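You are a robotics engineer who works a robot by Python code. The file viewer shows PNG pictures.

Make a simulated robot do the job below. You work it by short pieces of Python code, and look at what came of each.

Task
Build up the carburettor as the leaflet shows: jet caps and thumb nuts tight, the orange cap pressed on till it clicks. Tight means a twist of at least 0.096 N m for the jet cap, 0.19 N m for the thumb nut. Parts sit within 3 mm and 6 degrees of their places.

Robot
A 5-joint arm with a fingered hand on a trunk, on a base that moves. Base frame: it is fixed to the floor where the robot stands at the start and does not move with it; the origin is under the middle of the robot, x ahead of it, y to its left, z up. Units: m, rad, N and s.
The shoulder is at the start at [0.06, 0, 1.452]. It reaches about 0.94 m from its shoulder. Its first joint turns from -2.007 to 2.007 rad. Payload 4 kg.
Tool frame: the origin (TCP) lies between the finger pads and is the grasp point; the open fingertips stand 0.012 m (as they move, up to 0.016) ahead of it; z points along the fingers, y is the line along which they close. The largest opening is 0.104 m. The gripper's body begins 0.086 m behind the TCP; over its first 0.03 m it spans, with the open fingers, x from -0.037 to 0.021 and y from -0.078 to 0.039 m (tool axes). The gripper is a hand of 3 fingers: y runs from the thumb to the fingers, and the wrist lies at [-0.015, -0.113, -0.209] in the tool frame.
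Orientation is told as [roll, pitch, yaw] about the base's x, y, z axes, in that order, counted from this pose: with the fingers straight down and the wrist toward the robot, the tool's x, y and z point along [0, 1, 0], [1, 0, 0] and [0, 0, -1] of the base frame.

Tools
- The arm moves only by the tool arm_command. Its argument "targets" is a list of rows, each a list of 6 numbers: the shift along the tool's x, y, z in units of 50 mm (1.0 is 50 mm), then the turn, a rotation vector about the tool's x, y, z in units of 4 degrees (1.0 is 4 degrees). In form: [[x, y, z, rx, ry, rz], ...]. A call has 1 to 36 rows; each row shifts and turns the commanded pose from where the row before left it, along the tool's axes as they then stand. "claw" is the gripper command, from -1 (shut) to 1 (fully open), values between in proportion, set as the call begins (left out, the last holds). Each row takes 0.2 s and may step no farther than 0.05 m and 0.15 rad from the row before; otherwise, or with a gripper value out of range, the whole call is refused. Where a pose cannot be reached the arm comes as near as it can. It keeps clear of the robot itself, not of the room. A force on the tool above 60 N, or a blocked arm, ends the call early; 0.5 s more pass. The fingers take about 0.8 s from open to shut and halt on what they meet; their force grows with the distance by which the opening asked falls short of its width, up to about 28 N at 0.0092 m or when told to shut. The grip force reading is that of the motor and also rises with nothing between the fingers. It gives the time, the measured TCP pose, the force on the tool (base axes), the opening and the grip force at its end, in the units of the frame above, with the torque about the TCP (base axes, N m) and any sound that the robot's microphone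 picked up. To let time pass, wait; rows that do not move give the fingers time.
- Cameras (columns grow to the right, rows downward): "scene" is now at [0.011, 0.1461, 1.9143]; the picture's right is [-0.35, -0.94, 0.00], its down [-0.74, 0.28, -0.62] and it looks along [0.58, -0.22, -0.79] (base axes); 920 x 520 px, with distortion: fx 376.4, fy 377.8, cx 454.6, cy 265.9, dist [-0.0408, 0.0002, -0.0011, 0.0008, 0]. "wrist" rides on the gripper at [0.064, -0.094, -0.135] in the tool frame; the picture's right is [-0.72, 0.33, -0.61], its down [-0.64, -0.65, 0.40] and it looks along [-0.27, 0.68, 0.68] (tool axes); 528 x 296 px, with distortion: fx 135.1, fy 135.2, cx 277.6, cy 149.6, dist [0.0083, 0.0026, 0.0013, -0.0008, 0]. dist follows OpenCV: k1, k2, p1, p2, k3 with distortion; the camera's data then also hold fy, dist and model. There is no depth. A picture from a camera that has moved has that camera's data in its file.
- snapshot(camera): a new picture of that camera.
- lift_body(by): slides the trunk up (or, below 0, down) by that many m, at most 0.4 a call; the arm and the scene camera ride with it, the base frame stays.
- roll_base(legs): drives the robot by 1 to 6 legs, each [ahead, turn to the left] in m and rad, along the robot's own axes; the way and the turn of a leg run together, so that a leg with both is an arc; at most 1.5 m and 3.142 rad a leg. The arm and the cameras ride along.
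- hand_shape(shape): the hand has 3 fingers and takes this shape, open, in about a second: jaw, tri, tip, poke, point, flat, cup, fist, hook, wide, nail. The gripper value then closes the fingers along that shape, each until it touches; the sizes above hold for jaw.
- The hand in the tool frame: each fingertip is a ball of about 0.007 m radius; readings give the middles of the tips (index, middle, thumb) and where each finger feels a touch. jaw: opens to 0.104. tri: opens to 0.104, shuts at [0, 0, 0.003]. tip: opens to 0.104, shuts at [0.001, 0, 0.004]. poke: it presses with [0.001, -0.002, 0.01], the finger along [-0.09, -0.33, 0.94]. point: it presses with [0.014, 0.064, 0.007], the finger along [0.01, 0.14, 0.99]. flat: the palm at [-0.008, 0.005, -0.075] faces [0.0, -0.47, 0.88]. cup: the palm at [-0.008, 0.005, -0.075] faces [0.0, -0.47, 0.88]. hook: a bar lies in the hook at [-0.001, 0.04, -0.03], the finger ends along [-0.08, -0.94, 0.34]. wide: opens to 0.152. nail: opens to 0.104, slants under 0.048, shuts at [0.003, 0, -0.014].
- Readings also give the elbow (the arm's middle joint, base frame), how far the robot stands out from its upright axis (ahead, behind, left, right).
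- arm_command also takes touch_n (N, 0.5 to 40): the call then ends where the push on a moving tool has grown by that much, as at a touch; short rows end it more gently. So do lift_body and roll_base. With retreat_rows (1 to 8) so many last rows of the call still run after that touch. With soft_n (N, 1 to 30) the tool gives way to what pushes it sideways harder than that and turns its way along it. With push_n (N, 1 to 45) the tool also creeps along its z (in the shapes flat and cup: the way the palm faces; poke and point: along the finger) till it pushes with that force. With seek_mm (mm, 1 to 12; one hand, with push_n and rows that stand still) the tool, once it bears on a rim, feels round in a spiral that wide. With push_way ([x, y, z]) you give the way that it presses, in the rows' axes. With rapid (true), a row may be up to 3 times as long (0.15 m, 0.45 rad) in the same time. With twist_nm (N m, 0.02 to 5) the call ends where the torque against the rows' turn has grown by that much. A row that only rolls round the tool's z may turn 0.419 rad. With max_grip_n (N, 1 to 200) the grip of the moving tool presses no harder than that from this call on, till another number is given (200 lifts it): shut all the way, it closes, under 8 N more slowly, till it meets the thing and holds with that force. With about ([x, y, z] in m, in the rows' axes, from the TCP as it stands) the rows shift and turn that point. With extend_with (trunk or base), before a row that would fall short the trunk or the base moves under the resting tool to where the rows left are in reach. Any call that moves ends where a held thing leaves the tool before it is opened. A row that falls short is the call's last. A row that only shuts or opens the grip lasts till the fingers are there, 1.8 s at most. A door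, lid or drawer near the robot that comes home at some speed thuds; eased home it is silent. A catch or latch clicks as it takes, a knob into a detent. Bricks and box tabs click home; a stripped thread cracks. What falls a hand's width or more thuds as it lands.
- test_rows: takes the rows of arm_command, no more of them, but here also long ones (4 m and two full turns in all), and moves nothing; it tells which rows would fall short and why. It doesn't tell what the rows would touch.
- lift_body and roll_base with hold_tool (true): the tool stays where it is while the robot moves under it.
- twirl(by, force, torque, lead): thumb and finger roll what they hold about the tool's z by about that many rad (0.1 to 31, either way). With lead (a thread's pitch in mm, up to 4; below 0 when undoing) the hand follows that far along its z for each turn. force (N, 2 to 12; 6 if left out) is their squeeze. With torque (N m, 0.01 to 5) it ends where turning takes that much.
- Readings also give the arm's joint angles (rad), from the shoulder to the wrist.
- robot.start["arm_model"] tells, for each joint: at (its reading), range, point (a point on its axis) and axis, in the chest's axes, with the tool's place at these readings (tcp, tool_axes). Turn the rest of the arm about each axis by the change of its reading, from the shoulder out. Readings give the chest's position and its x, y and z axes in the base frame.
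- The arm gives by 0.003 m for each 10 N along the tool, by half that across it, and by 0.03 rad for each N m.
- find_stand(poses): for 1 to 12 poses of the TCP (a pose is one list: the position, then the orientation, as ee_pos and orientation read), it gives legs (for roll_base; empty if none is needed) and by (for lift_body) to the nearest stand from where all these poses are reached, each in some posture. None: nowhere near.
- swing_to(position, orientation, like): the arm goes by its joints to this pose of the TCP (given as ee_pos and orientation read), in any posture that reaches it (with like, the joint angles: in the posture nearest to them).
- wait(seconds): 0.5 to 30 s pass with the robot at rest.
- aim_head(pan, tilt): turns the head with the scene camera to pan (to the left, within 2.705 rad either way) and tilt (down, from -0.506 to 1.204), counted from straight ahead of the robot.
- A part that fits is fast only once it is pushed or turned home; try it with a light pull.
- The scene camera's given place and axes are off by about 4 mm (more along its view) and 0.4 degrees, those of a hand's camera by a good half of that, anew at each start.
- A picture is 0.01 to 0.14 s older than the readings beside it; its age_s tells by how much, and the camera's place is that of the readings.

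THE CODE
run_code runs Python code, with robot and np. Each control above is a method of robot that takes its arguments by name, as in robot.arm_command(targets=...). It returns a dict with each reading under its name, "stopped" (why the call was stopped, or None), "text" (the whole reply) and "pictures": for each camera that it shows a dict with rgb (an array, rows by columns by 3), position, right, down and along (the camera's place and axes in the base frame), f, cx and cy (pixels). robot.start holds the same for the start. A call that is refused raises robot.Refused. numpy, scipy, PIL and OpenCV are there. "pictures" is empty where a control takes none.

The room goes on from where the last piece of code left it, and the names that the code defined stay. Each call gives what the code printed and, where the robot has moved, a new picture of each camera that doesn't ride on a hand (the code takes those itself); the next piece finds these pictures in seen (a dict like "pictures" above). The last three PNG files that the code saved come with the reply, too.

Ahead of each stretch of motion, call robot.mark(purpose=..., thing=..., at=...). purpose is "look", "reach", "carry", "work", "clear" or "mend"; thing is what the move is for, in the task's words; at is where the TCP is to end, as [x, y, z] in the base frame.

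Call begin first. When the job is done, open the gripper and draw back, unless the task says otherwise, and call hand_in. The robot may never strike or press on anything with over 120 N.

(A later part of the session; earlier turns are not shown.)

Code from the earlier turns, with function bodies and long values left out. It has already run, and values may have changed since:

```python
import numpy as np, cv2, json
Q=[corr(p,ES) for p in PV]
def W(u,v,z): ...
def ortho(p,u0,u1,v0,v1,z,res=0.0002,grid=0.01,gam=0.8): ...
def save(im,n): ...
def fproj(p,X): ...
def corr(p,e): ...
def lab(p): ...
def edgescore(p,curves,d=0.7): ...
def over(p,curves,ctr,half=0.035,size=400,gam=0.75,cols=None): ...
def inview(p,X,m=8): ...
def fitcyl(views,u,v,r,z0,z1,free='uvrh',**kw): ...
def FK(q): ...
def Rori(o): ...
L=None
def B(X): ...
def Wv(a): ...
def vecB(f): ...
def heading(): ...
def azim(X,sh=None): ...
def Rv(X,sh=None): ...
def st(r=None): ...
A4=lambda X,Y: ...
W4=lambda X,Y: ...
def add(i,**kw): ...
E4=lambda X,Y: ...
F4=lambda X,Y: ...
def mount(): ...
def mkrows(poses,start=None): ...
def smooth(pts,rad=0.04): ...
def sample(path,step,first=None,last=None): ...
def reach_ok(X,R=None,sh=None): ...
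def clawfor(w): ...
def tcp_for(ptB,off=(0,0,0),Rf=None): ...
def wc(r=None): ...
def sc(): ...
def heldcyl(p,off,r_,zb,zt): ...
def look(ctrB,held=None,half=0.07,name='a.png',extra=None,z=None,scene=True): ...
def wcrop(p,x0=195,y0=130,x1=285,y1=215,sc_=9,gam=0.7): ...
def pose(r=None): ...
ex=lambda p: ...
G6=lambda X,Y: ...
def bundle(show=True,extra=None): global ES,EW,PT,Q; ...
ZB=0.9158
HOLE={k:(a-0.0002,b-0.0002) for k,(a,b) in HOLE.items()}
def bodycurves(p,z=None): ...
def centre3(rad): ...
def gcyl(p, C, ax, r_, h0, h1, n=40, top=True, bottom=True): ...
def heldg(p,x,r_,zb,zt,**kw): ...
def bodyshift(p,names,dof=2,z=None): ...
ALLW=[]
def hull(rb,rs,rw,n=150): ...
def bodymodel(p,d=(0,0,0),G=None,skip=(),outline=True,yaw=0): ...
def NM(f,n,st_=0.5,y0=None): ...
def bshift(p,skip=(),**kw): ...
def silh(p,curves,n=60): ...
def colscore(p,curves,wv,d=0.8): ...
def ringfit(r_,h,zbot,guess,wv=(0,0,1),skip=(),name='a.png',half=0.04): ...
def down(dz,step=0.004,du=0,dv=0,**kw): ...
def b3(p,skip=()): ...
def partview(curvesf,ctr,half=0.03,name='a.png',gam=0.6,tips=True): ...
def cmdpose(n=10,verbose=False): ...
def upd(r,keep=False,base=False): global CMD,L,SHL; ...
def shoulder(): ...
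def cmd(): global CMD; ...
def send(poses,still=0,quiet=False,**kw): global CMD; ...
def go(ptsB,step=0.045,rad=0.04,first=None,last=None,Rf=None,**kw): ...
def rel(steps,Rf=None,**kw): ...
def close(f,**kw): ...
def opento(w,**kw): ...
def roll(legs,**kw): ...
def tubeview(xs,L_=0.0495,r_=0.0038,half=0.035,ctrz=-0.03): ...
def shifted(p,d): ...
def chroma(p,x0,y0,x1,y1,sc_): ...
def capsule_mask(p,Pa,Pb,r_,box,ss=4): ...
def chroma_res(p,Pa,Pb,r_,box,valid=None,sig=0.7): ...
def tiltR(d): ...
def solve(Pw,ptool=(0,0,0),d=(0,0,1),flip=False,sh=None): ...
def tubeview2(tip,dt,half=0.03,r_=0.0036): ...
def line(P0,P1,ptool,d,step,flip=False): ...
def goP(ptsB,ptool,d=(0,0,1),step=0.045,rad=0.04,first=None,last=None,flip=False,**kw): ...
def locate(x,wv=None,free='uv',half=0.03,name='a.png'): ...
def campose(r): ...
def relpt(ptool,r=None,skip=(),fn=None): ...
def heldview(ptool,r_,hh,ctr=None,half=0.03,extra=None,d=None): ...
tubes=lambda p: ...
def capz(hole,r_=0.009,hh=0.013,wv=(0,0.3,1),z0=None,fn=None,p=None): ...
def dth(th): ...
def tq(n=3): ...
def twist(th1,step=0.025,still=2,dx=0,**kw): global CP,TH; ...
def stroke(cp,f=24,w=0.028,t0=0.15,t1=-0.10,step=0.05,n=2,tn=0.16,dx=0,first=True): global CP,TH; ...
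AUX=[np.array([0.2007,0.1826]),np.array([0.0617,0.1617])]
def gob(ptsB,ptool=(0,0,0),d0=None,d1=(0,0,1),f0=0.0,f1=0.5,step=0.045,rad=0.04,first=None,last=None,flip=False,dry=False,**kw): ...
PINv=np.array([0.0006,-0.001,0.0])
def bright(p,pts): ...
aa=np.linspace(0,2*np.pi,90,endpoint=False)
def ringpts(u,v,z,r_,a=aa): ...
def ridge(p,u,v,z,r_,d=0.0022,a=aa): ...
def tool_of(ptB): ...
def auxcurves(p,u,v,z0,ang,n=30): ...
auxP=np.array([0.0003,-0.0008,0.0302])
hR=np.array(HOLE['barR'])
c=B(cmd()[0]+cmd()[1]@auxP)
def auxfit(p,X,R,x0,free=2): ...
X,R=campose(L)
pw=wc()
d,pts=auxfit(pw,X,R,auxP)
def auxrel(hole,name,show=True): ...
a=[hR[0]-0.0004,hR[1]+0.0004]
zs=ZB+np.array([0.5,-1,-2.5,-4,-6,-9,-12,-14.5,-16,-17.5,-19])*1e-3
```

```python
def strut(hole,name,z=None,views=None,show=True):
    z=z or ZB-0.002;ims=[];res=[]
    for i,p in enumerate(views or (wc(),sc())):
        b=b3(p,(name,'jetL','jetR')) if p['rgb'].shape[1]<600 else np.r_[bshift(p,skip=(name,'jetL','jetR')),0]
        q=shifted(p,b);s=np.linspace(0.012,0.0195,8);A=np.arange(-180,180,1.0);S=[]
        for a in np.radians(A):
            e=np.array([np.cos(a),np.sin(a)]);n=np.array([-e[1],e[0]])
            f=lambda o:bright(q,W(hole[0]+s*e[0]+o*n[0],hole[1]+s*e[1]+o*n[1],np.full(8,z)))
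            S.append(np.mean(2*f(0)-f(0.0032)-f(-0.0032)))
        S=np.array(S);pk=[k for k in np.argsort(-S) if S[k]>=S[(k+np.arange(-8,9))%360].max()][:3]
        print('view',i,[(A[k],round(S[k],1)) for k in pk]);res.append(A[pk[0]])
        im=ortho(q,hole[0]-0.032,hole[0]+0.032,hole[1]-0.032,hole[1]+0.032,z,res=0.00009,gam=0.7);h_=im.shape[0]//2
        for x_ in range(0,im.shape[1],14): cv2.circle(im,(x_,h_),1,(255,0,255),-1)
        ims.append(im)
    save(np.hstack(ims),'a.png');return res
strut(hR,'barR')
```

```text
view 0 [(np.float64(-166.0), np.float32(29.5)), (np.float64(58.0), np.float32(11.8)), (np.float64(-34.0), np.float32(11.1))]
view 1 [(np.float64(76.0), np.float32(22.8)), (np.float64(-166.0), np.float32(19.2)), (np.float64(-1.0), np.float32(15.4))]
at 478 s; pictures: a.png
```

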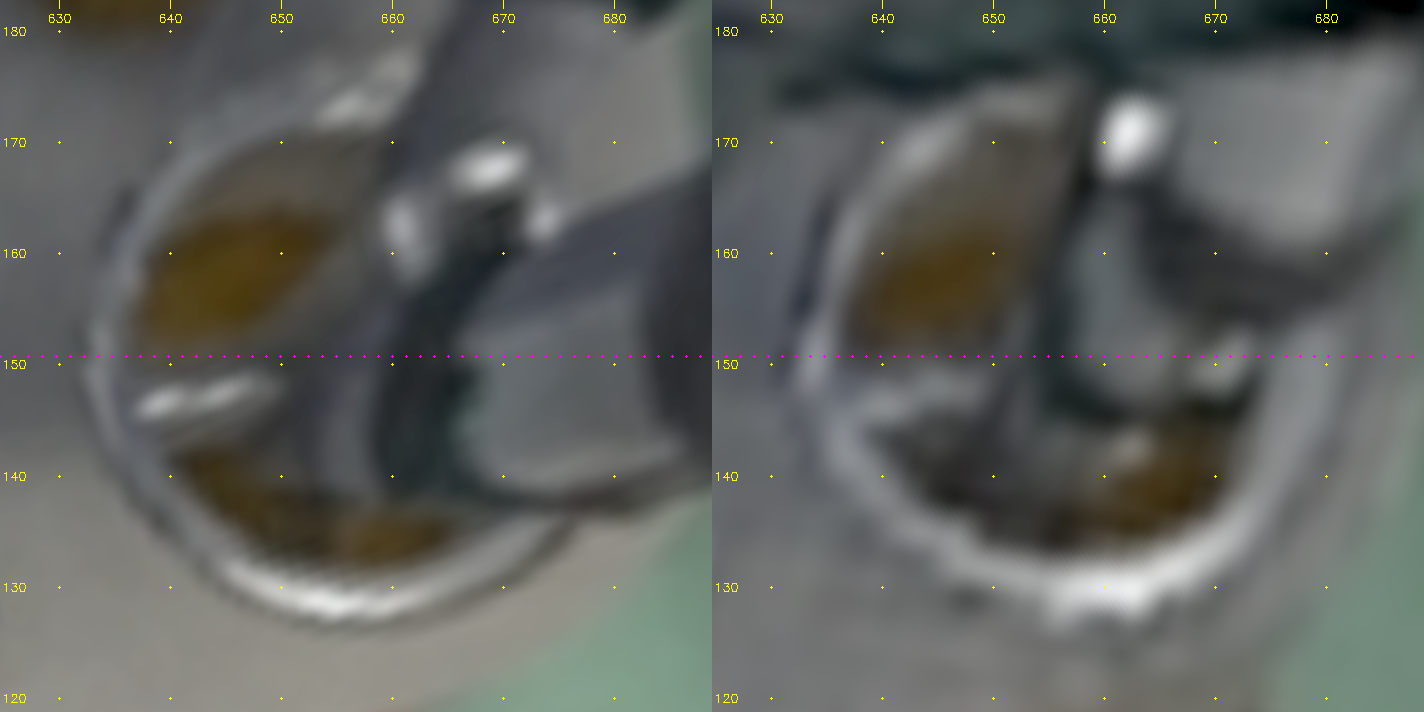

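```python
def polar(p,c,z,a0,a1,r0=0.006,r1=0.026,gam=0.7,sc_=10):
    A=np.radians(np.arange(a0,a1,1/sc_));Rr=np.arange(r1,r0,-0.00008);AA,RR=np.meshgrid(A,Rr)
    q=fproj(p,W(c[0]+RR*np.cos(AA),c[1]+RR*np.sin(AA),np.full(AA.shape,z)).reshape(-1,3)).reshape(AA.shape+(2,)).astype(np.float32)
    im=cv2.remap(p['rgb'],q[...,0],q[...,1],cv2.INTER_CUBIC);im=(255*(im/255.)**gam).astype(np.uint8)
    for g in range(int(np.ceil(a0/10)*10),int(a1),10):
        x_=int((g-a0)*sc_);cv2.line(im,(x_,0),(x_,10),(255,255,0),1);cv2.putText(im,str(g),(x_-12,24),0,0.45,(255,255,0),1)
        for y_ in range(40,im.shape[0],25): cv2.circle(im,(x_,y_),1,(255,0,255),-1)
    return im
rs=[r for r in ALLW if r['time']>467.9]
ims=[]
for r in rs:
    X,R=campose(r);p=wc(r)
    x0=auxP if r['time']>470 else (np.array([-0.0007,0.0007,0.0502]) if r['time']<468.5 else np.array([-0.0004,0.0002,0.0302]))
    d,pts=auxfit(p,X,R,x0);c=B(X+R@(x0+[d[0]*1e-3,d[1]*1e-3,-0.011]));yw=np.degrees(r['orientation'][2]-0.043)
    print(r['time'],d,c,yw)
    im=polar(p,c,c[2],150+yw,240+yw);ims.append(im)
save(np.vstack([np.hstack([ims[i][:,:900],ims[i+1][:,:900]]) for i in range(0,6,2)]),'a.png')
```

```text
468.0 [-0.0208  0.5109] [0.1998 0.183  0.8326] 53.456962285705806
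469.2 [-0.0072  0.0484] [0.1995 0.184  0.8331] 53.34237072667964
470.7 [-0.911   0.1152] [0.2003 0.1833 0.8332] 53.34237072667964
474.2 [-0.7968  0.1595] [0.6591 0.1511 0.9334] 0.05729577951308237
475.1 [-0.7934  0.1689] [0.6572 0.1507 0.9283] 0.05729577951308237
477.9 [0.039  0.0145] [0.6584 0.1522 0.9115] 0.0
at 478 s; pictures: a.png
```

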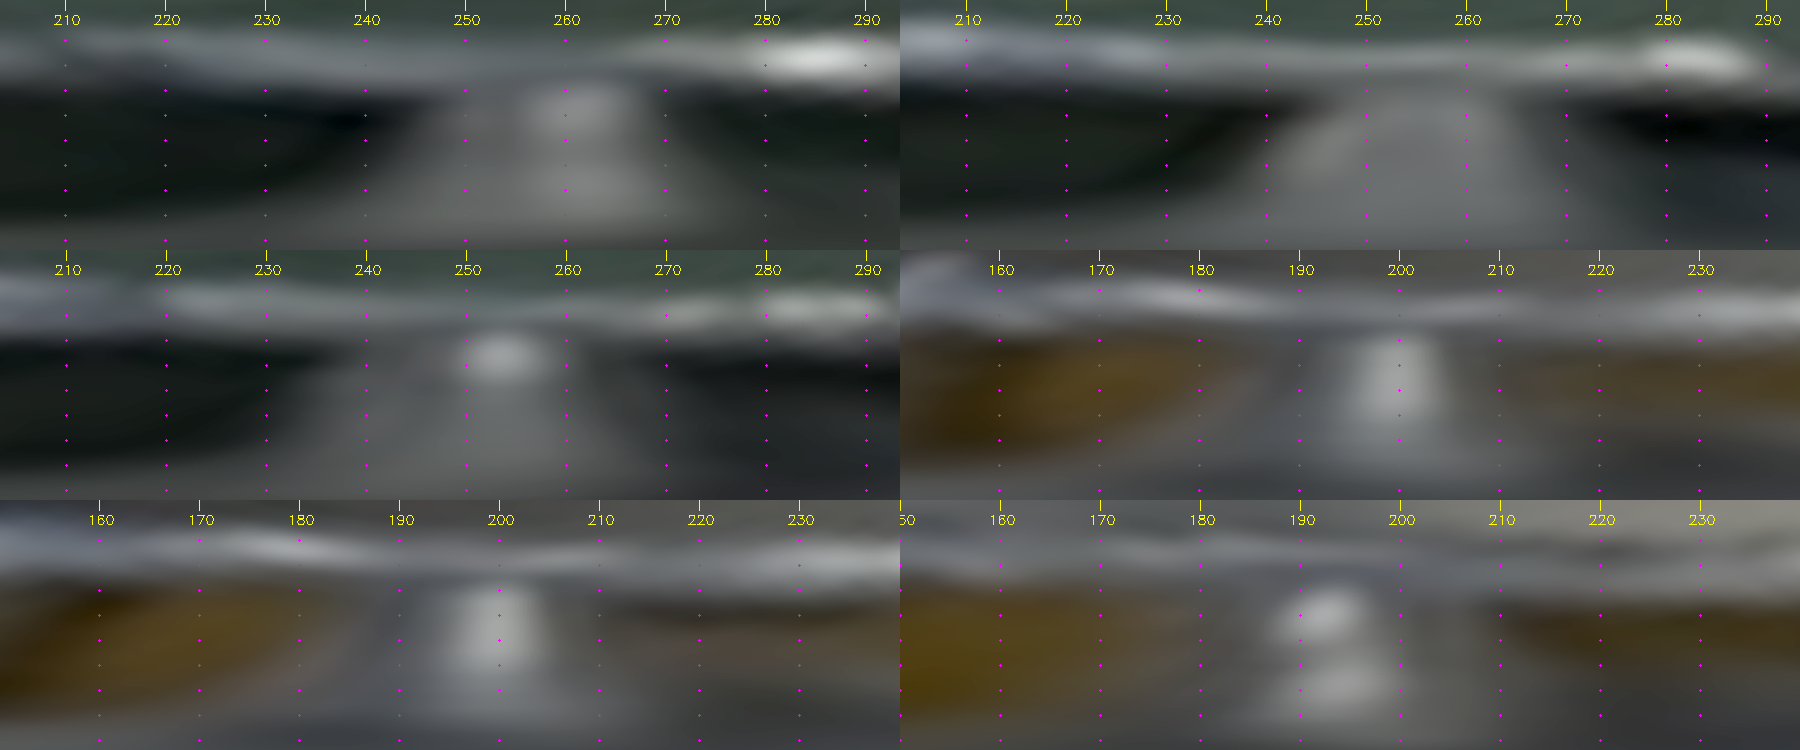

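```python
robot.mark(purpose='work',thing='first inner venturi',at=W(*hR,0.931).tolist())
r=upd(robot.twirl(by=0.30,force=4));st();print(L['fingertips'])
def polview(hole,name,a0=130,a1=230):
    ims=[]
    for i,p in enumerate((wc(),sc())):
        b=b3(p,(name,'jetL','jetR')) if i==0 else np.r_[bshift(p,skip=(name,'jetL','jetR')),0]
        q=shifted(p,b);ims.append(np.hstack([polar(q,hole,0.9118,a0,a1,sc_=8)[:,:800],polar(q,hole,0.9118,a0-180,a1-180,sc_=8)[:,:800]]))
    save(np.vstack(ims),'b.png')
strut(hR,'barR',z=0.9118);polview(hR,'barR')
```

```text
t=480.9 tcp=[657.5 151.8 931.4] ori=[0.0, -0.004, 0.043] F=[-0.4  0.   0.3] T=[0.03, -0.03, -0.01] w=0.0167 g=0.1 stop=None {'fingers rolled': 0.297, 'strokes': 1}
[[0.0048, 0.0144, 0.003], [-0.0081, -0.0028, -0.0518], [-0.0019, -0.017, 0.0035]]
view 0 [(np.float64(172.0), np.float32(32.1)), (np.float64(24.0), np.float32(23.4)), (np.float64(65.0), np.float32(22.8))]
view 1 [(np.float64(-11.0), np.float32(14.3)), (np.float64(163.0), np.float32(14.3)), (np.float64(75.0), np.float32(8.0))]
at 481 s; pictures: scene, a.png, b.png
```

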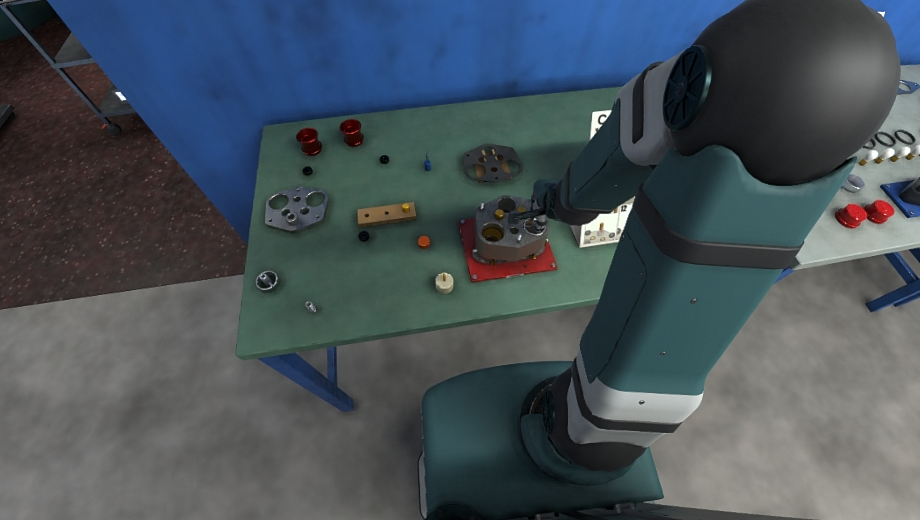

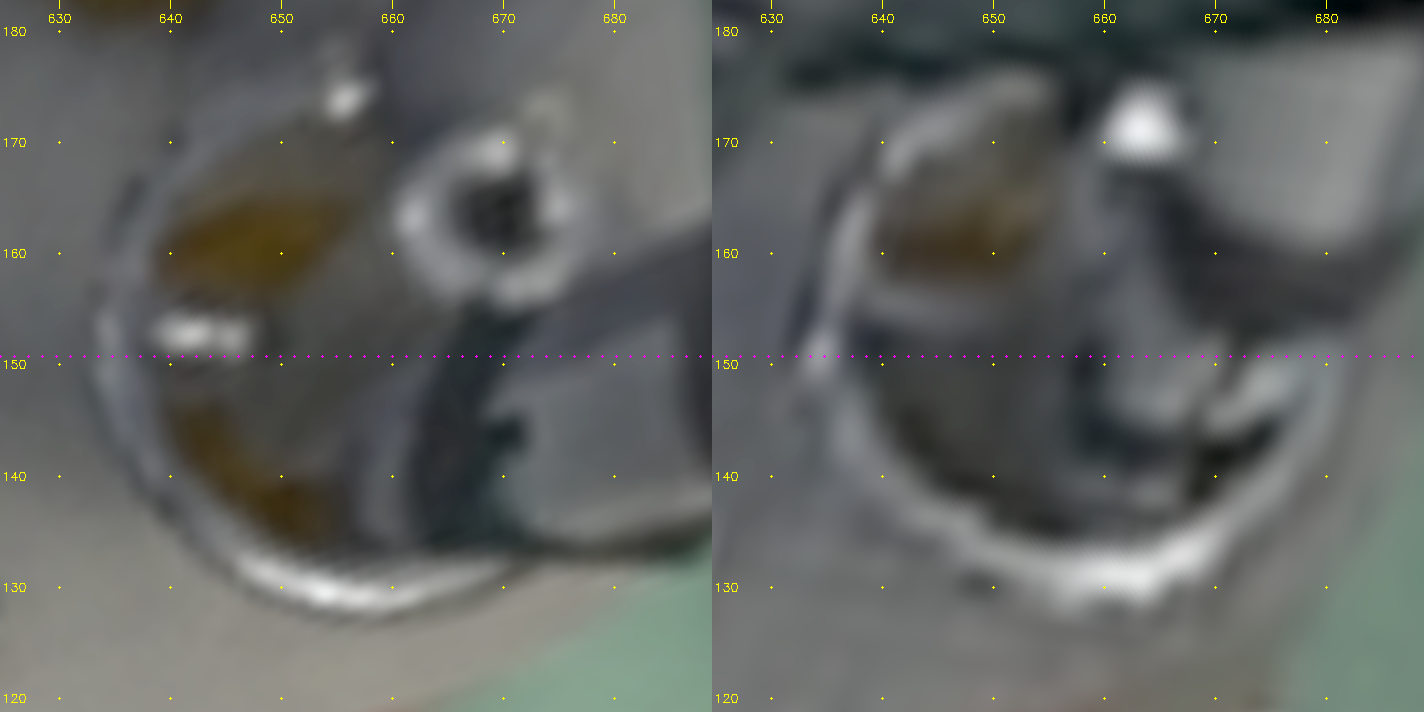

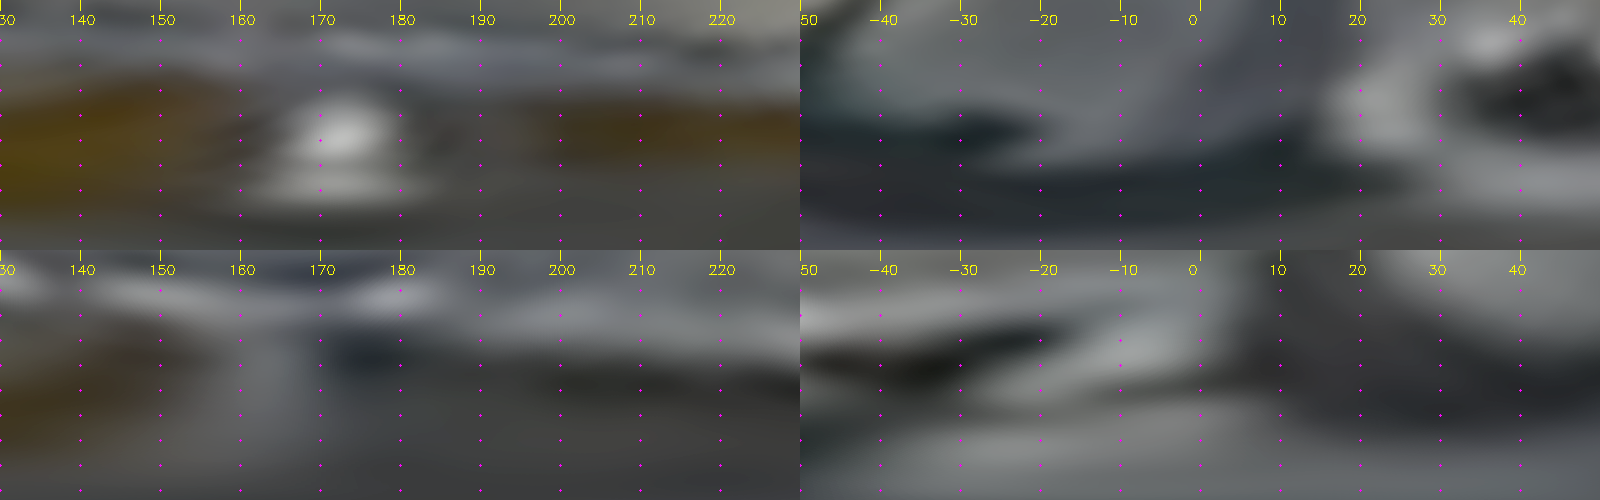

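```python
robot.mark(purpose='clear',thing='first inner venturi',at=W(*hR,0.972).tolist())
c=B(cmd()[0])
go([[c[0],c[1],0.955],[0.63,0.155,0.975]],first=0.006,rad=0.015,claw=clawfor(0.032))
strut(hR,'barR',z=0.9118);polview(hR,'barR')
```

```text
t=482.1 tcp=[629.9 153.7 976.4] ori=[0.001, 0.0, 0.108] F=[0.6 0.8 0.9] T=[0.0, 0.02, 0.01] w=0.0303 g=0.1 stop=None 
   rows 3 pose [629.8 154.1 976.6] cmd [630. 155. 975.] meanF  tips [[0.0002, 0.0233, 0.004], [-0.009, -0.0044, -0.0471], [0.0004, -0.0244, 0.0033]]
view 0 [(np.float64(173.0), np.float32(52.9)), (np.float64(-3.0), np.float32(13.3)), (np.float64(52.0), np.float32(5.1))]
view 1 [(np.float64(-1.0), np.float32(62.4)), (np.float64(172.0), np.float32(61.3)), (np.float64(41.0), np.float32(27.9))]
at 482 s; pictures: scene, a.png, b.png
```

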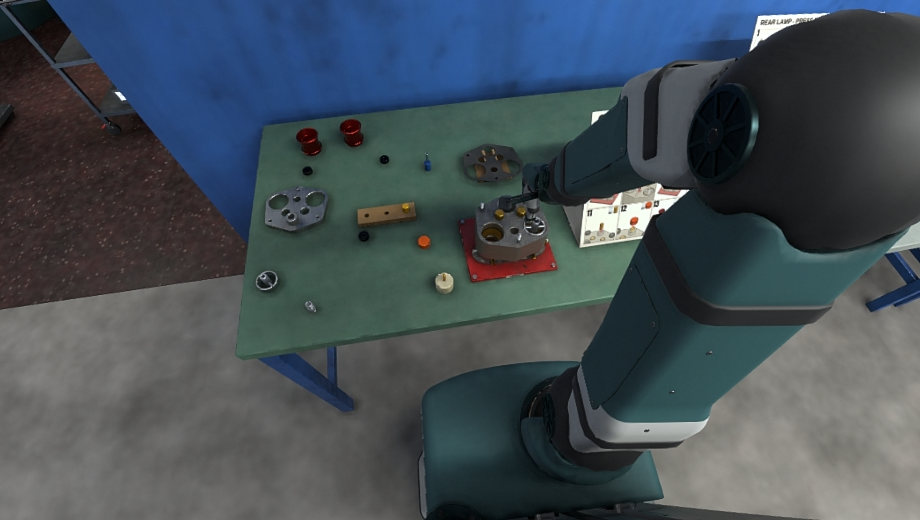

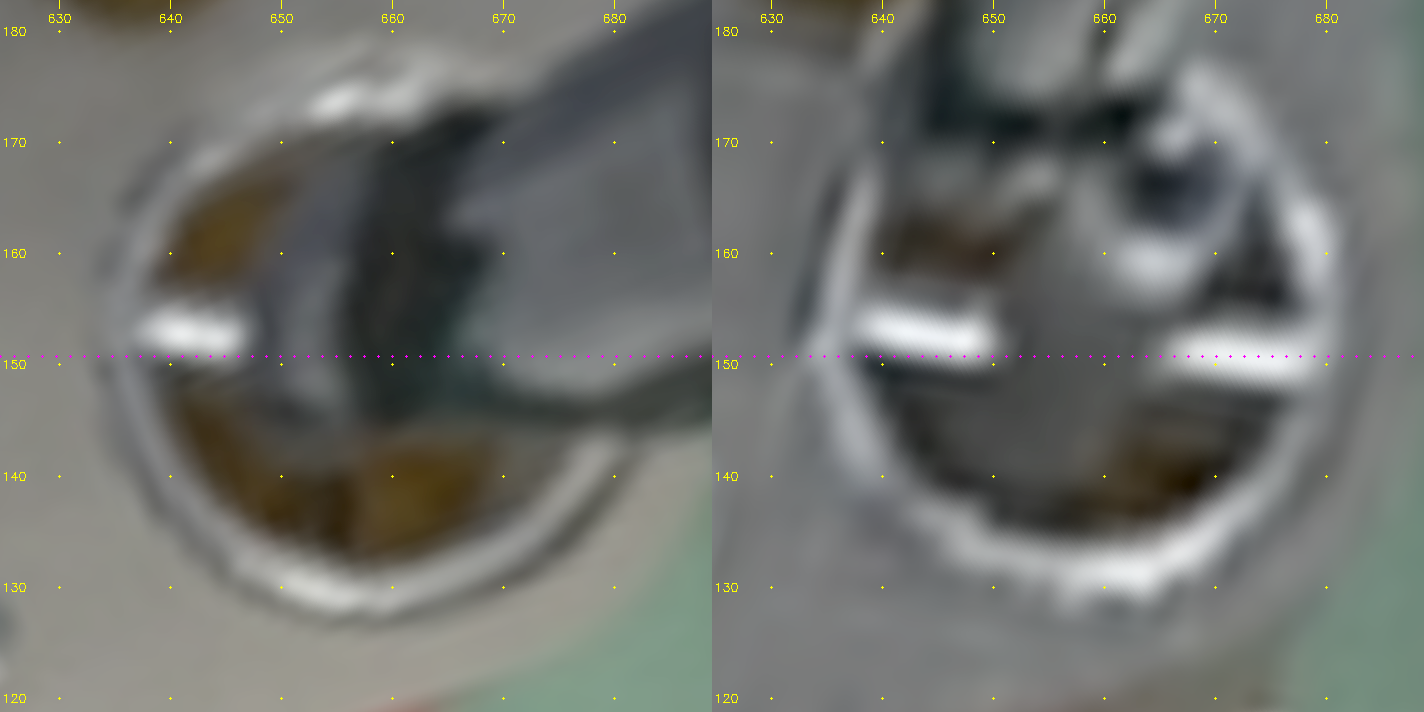

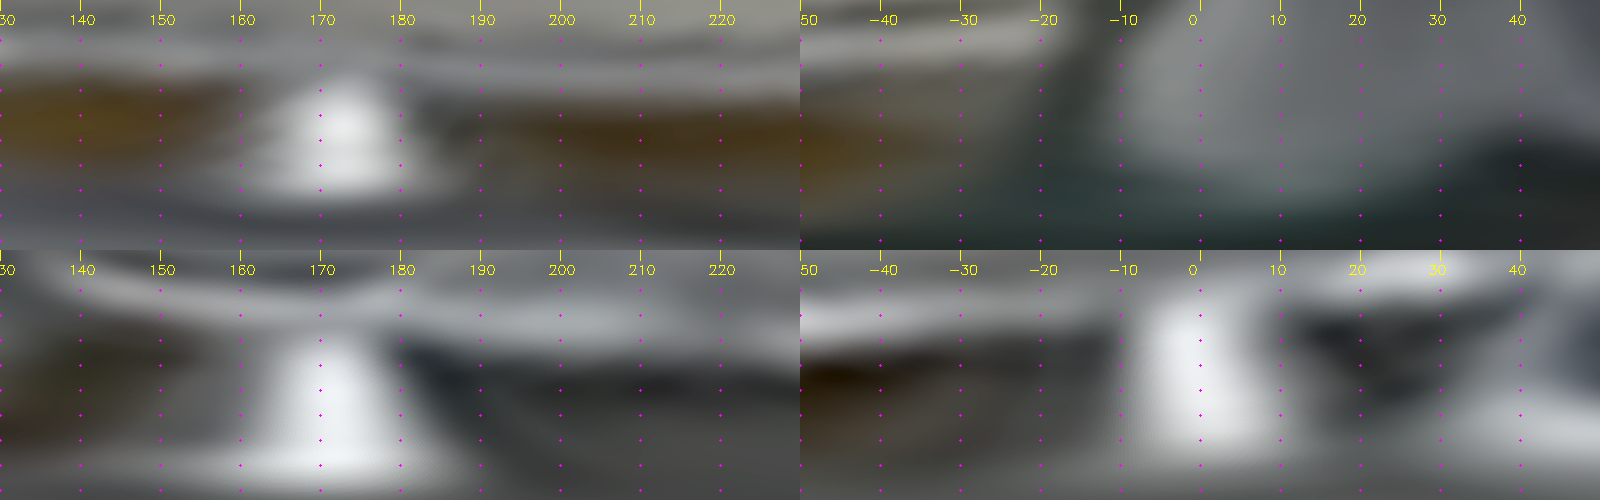

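```python
ps=sc()
def auxtable(c0,views):
    y=NM(lambda y:-sum(ridge(q,c0[0]+y[0]*1e-3,c0[1]+y[1]*1e-3,0.8345,0.0223) for q in views),2,0.8);return np.array(c0)+y*1e-3
for q in (ps,Q[1],Q[3],Q[4]): print(auxtable(AUX[1],[q]))
A2=auxtable(AUX[1],[ps,Q[1],Q[3],Q[4]])
robot.mark(purpose='reach',thing='second inner venturi',at=W(*A2,0.853).tolist())
goP([[0.48,0.16,0.975],[0.10,0.162,0.915],[*A2,0.872]],PINv,first=0.025,rad=0.03)
pw=wc();c=auxtable(A2,[pw]);t,onb=tool_of([*c,0.8345]);print(c,t*1000,onb*1000)
partview(lambda q:auxcurves(q,*c,0.822,np.radians(129.4)),[*A2,0.84],0.04)
```

```text
[0.0619 0.1611]
[0.0618 0.161 ]
[0.0618 0.1614]
[0.0618 0.1615]
t=485.5 tcp=[ 59.4 161.8 872. ] ori=[0.0, 0.0, 1.158] F=[-0.7  0.8  0.4] T=[-0.02, -0.02, 0.0] w=0.0303 g=0.0 stop=None 
   rows 15 pose [ 60.6 161.4 871.7] cmd [ 61.4 162.4 872. ] meanF  tips [[0.0002, 0.0233, 0.004], [-0.009, -0.0044, -0.0471], [0.0004, -0.0244, 0.0033]]
[0.0633 0.1623] [-1.9091 -0.3014 36.9625] [ 62.9    163.6965 835.0375]
at 486 s; pictures: scene, a.png
```

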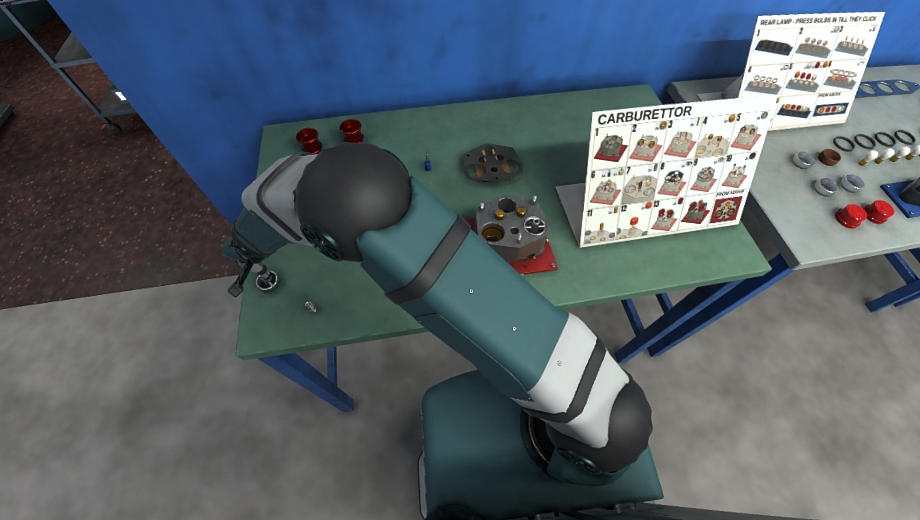

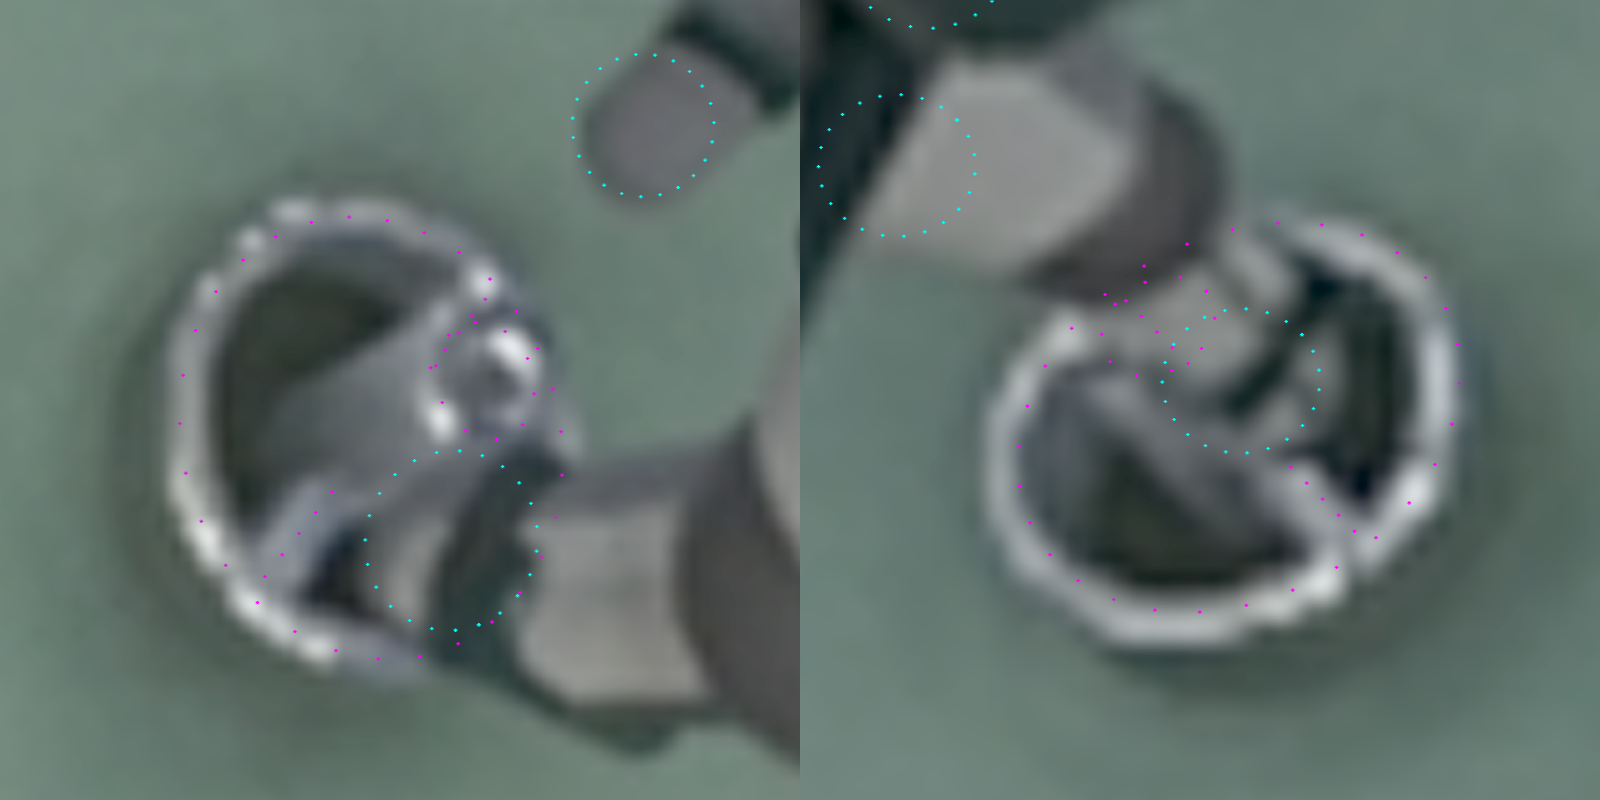

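```python
WP=np.array([-0.0005,-0.0007,0])   # the pinch as the wrist camera sees it
goP([[0.0627,0.1633,0.8523]],WP,step=0.012,touch_n=4)
pw=wc();c=auxtable(A2,[pw]);t,onb=tool_of([*c,0.8345]);print(t*1000)
if abs(t[0]+0.0005)<0.0012:
    close(12)
    hL=np.array(HOLE['barL'])
    robot.mark(purpose='carry',thing='second inner venturi',at=W(*hL,0.93).tolist())
    c=B(cmd()[0]+cmd()[1]@auxP)
    goP([[c[0],c[1],0.89],[0.42,0.152,0.955],[hL[0],hL[1],0.955],[hL[0]-0.0002,hL[1]+0.0006,ZB+0.005]],auxP,first=0.008,last=0.006,rad=0.022,still=1)
    auxrel(hL,'barL')
```

```text
t=486.9 tcp=[ 61.2 163.5 853.5] ori=[-0.002, 0.0, 1.158] F=[-0.4  0.  -0.6] T=[0.01, -0.02, -0.04] w=0.0303 g=0.0 stop=None 
   rows 3 pose [ 61.7 162.5 852.9] cmd [ 61.8 163.4 852.3] meanF  tips [[0.0002, 0.0233, 0.004], [-0.009, -0.0044, -0.0471], [0.0004, -0.0244, 0.0033]]
[-0.5969 -0.5839 17.7735]
t=488.4 tcp=[ 61.3 163.4 853.3] ori=[-0.002, 0.0, 1.158] F=[ 0.3  0.3 -0.2] T=[0.02, 0.02, 0.01] w=0.0101 g=11.7 stop=None {'touch': [[0.0001, 0.0055, 0.0044], None, [0.0015, -0.0075, 0.0031]]}
   rows 1 pose [ 61.8 162.4 852.7] cmd [ 61.8 163.4 852.3] meanF [ 0.1 -0.1  0. ] tips [[0.0006, 0.0098, 0.0042], [-0.0092, -0.0038, -0.0509], [0.0, -0.0129, 0.0025]]
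t=492.6 tcp=[565.  153.3 950. ] ori=[-0.004, 0.002, 0.275] F=[-0.5  0.3 -0.4] T=[0.02, 0.03, -0.01] w=0.0102 g=12.0 stop=None {'touch': [[-0.0002, 0.0069, 0.0038], None, [0.0014, -0.0082, 0.0026]]}
   rows 17 pose [565.  152.5 951.1] cmd [564.8 152.1 951. ] meanF  tips [[0.0006, 0.0098, 0.0042], [-0.0091, -0.0027, -0.0574], [0.0, -0.0129, 0.0025]]
wrist off [ 0.45 -0.08  5.56] body [0.65 0.08 0.66] held [-1.03 -0.14]
scene off [ 0.53 -0.12  6.23] body [ 0.69 -0.43  0.  ] held [-1.16 -0.69]
at 493 s; pictures: scene, a.png
```

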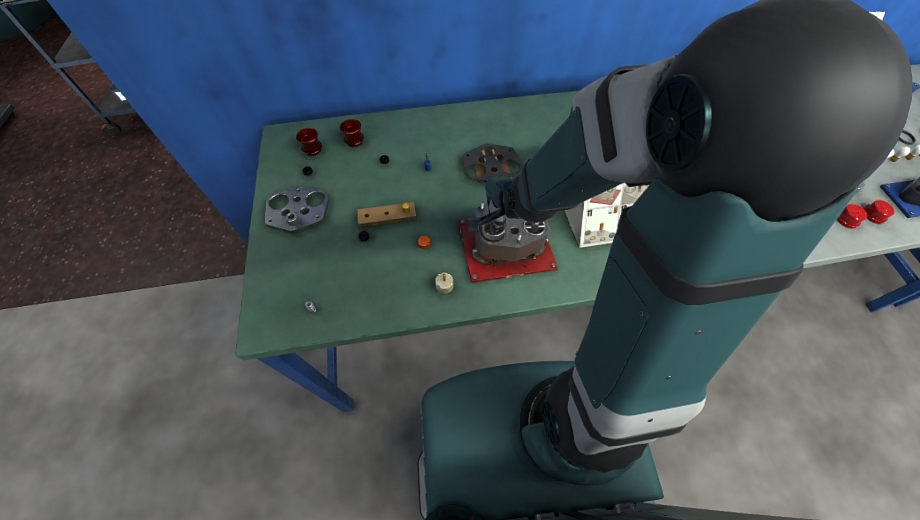

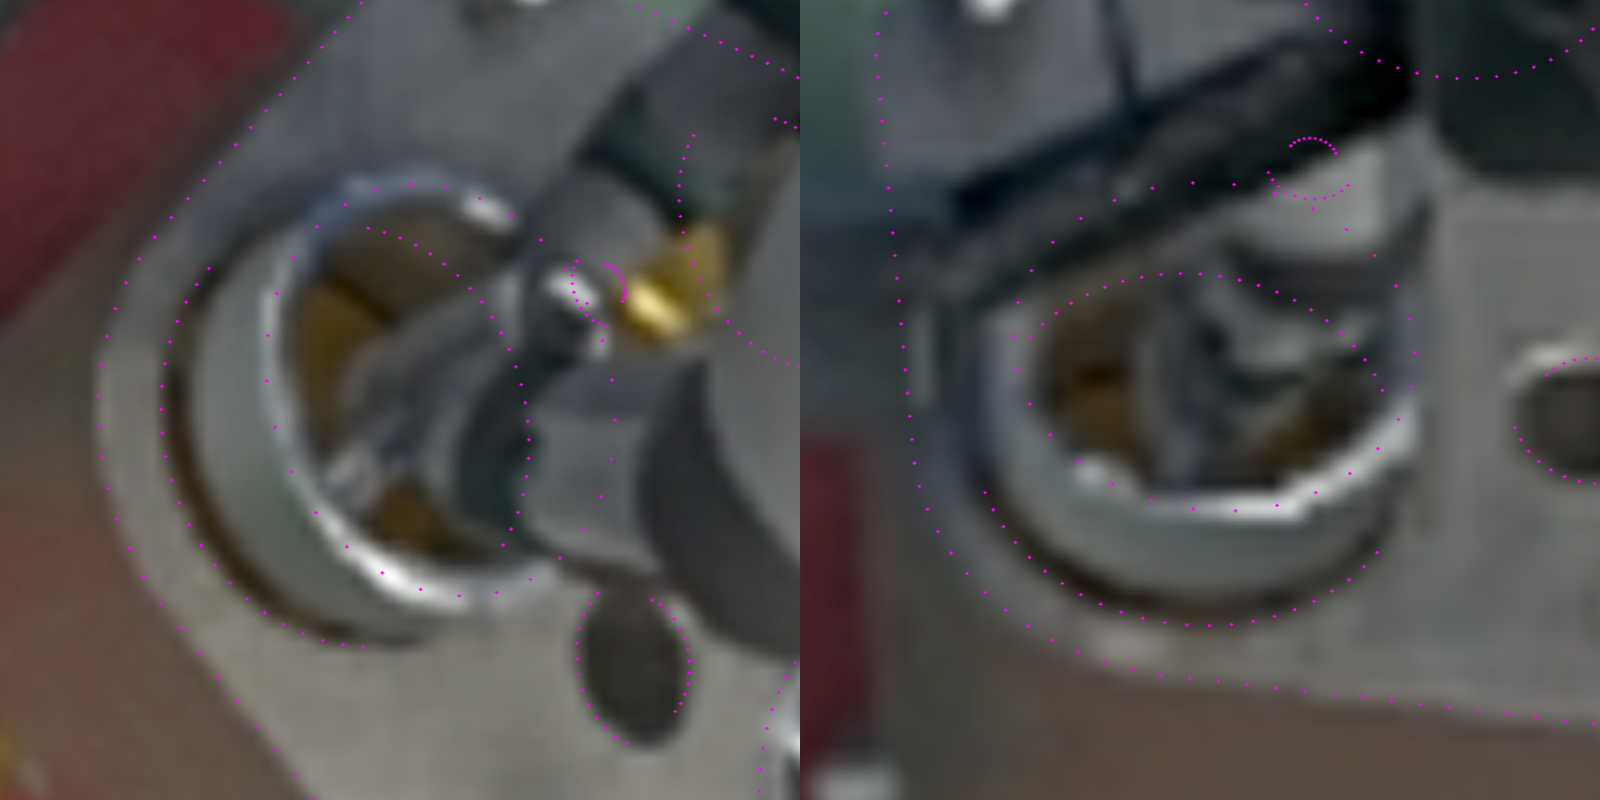

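```python
a=[hL[0]-0.0008,hL[1]+0.0007]
zs=ZB+np.array([3,1.5,0,-1.5,-3,-5,-8,-11,-13.5,-15,-16.5,-18,-19])*1e-3
send([solve(W(*a,z),auxP) for z in zs],touch_n=2.5)
auxrel(hL,'barL');polview(hL,'barL',200,300)
```

```text
t=495.6 tcp=[564.  151.8 932.2] ori=[-0.002, 0.002, 0.276] F=[0.7 0.6 1.3] T=[0.01, 0.0, 0.01] w=0.0095 g=11.8 stop=stopped in row 12: the force on the tool changed by as much as was asked; the commanded pose now lies on the row's line, as far along as the tool got {'touch': [[0.0016, 0.0054, 0.0038], None, [-0.0005, -0.0085, 0.0019]]}
   rows 13 pose [564.5 152.1 931.5] cmd None meanF  tips [[0.0006, 0.0098, 0.0042], [-0.0082, -0.0023, -0.0584], [0.0, -0.0129, 0.0025]]
wrist off [ -0.01   0.07 -13.72] body [ 1.69  1.2  -1.45] held [-1.63  0.47]
scene off [  0.42   1.01 -15.17] body [ 0.05 -0.34  0.  ] held [-0.42 -0.14]
at 496 s; pictures: scene, a.png, b.png
```

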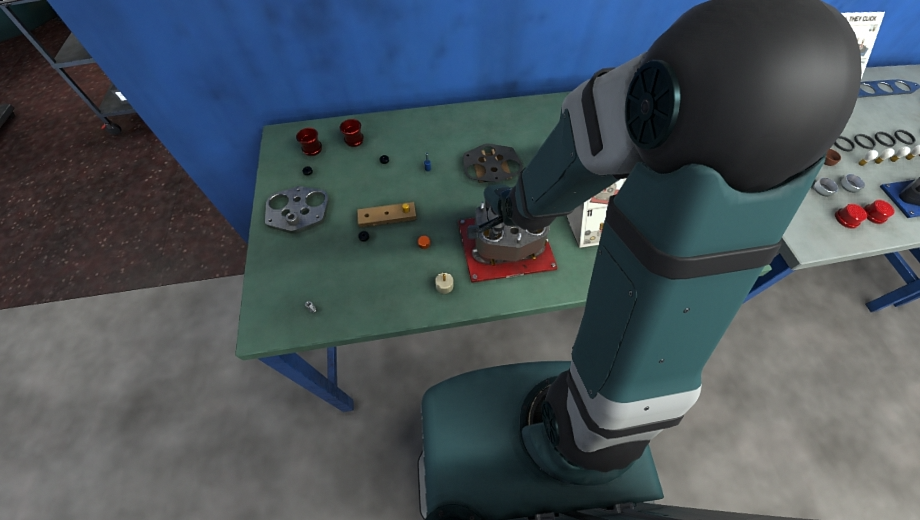

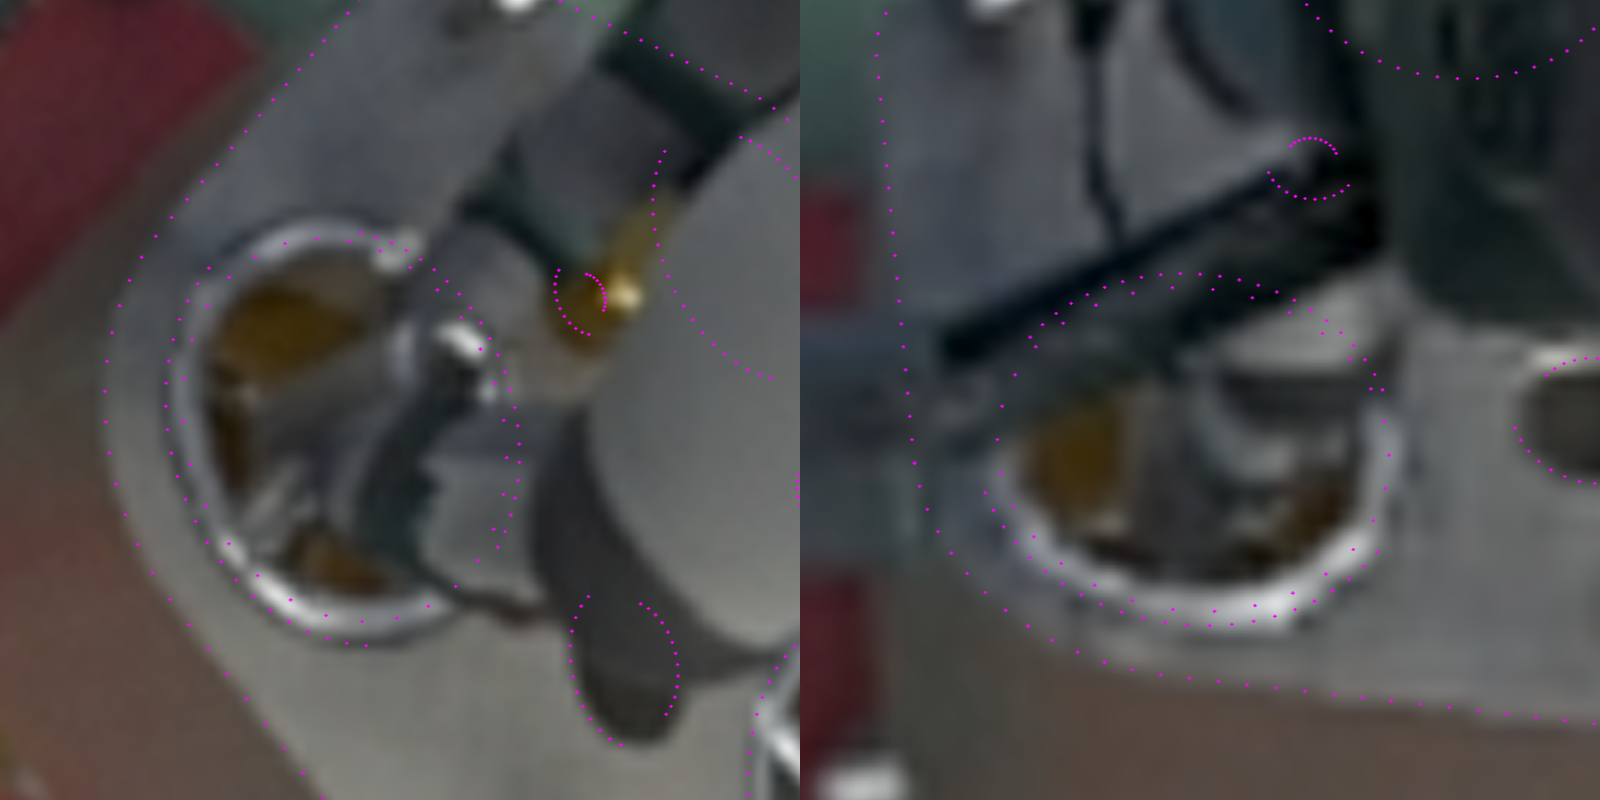

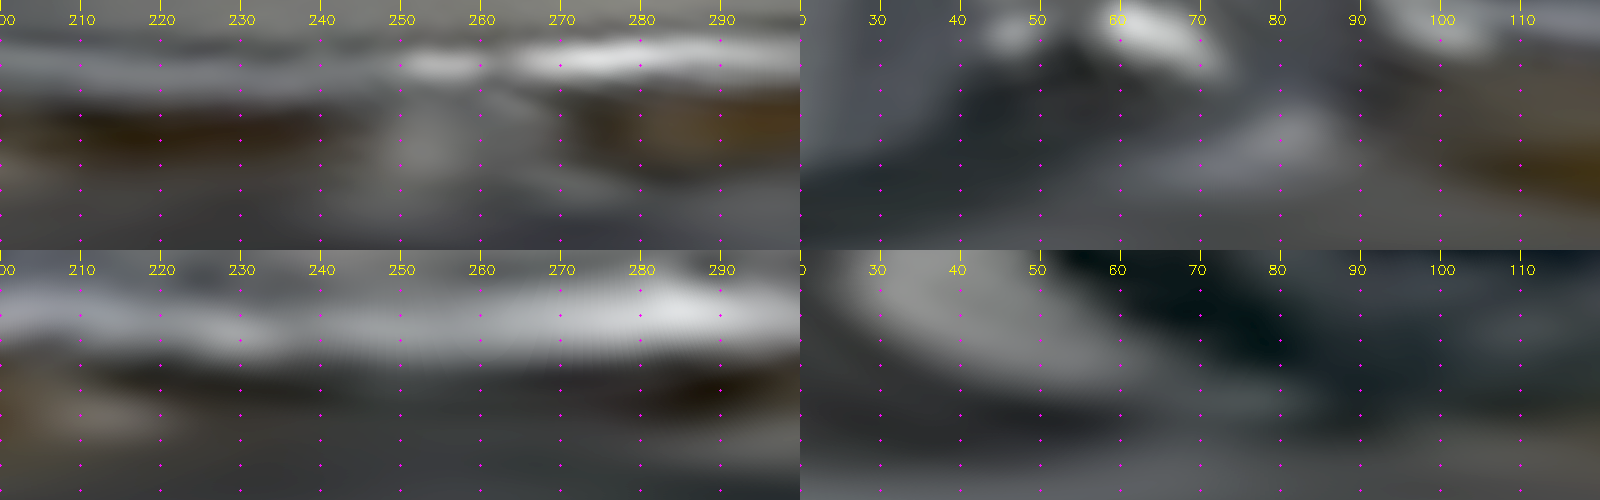

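```python
robot.mark(purpose='work',thing='second inner venturi',at=W(*hL,0.931).tolist())
r=upd(robot.twirl(by=1.1,force=4));st();print(L['fingertips'])
strut(hL,'barL',z=0.9118);polview(hL,'barL')
```

```text
t=500.6 tcp=[564.  151.9 931.8] ori=[-0.002, 0.002, 0.276] F=[ 0.4 -0.7  1.3] T=[0.0, 0.0, -0.03] w=0.0166 g=0.1 stop=None {'fingers rolled': 1.082, 'strokes': 2}
[[0.0042, 0.0138, 0.0036], [-0.0092, -0.0025, -0.0504], [-0.0046, -0.0171, 0.0033]]
view 0 [(np.float64(35.0), np.float32(20.8)), (np.float64(78.0), np.float32(18.0)), (np.float64(-61.0), np.float32(13.2))]
view 1 [(np.float64(-176.0), np.float32(22.5)), (np.float64(-7.0), np.float32(11.6)), (np.float64(-88.0), np.float32(2.9))]
at 501 s; pictures: scene, a.png, b.png
```

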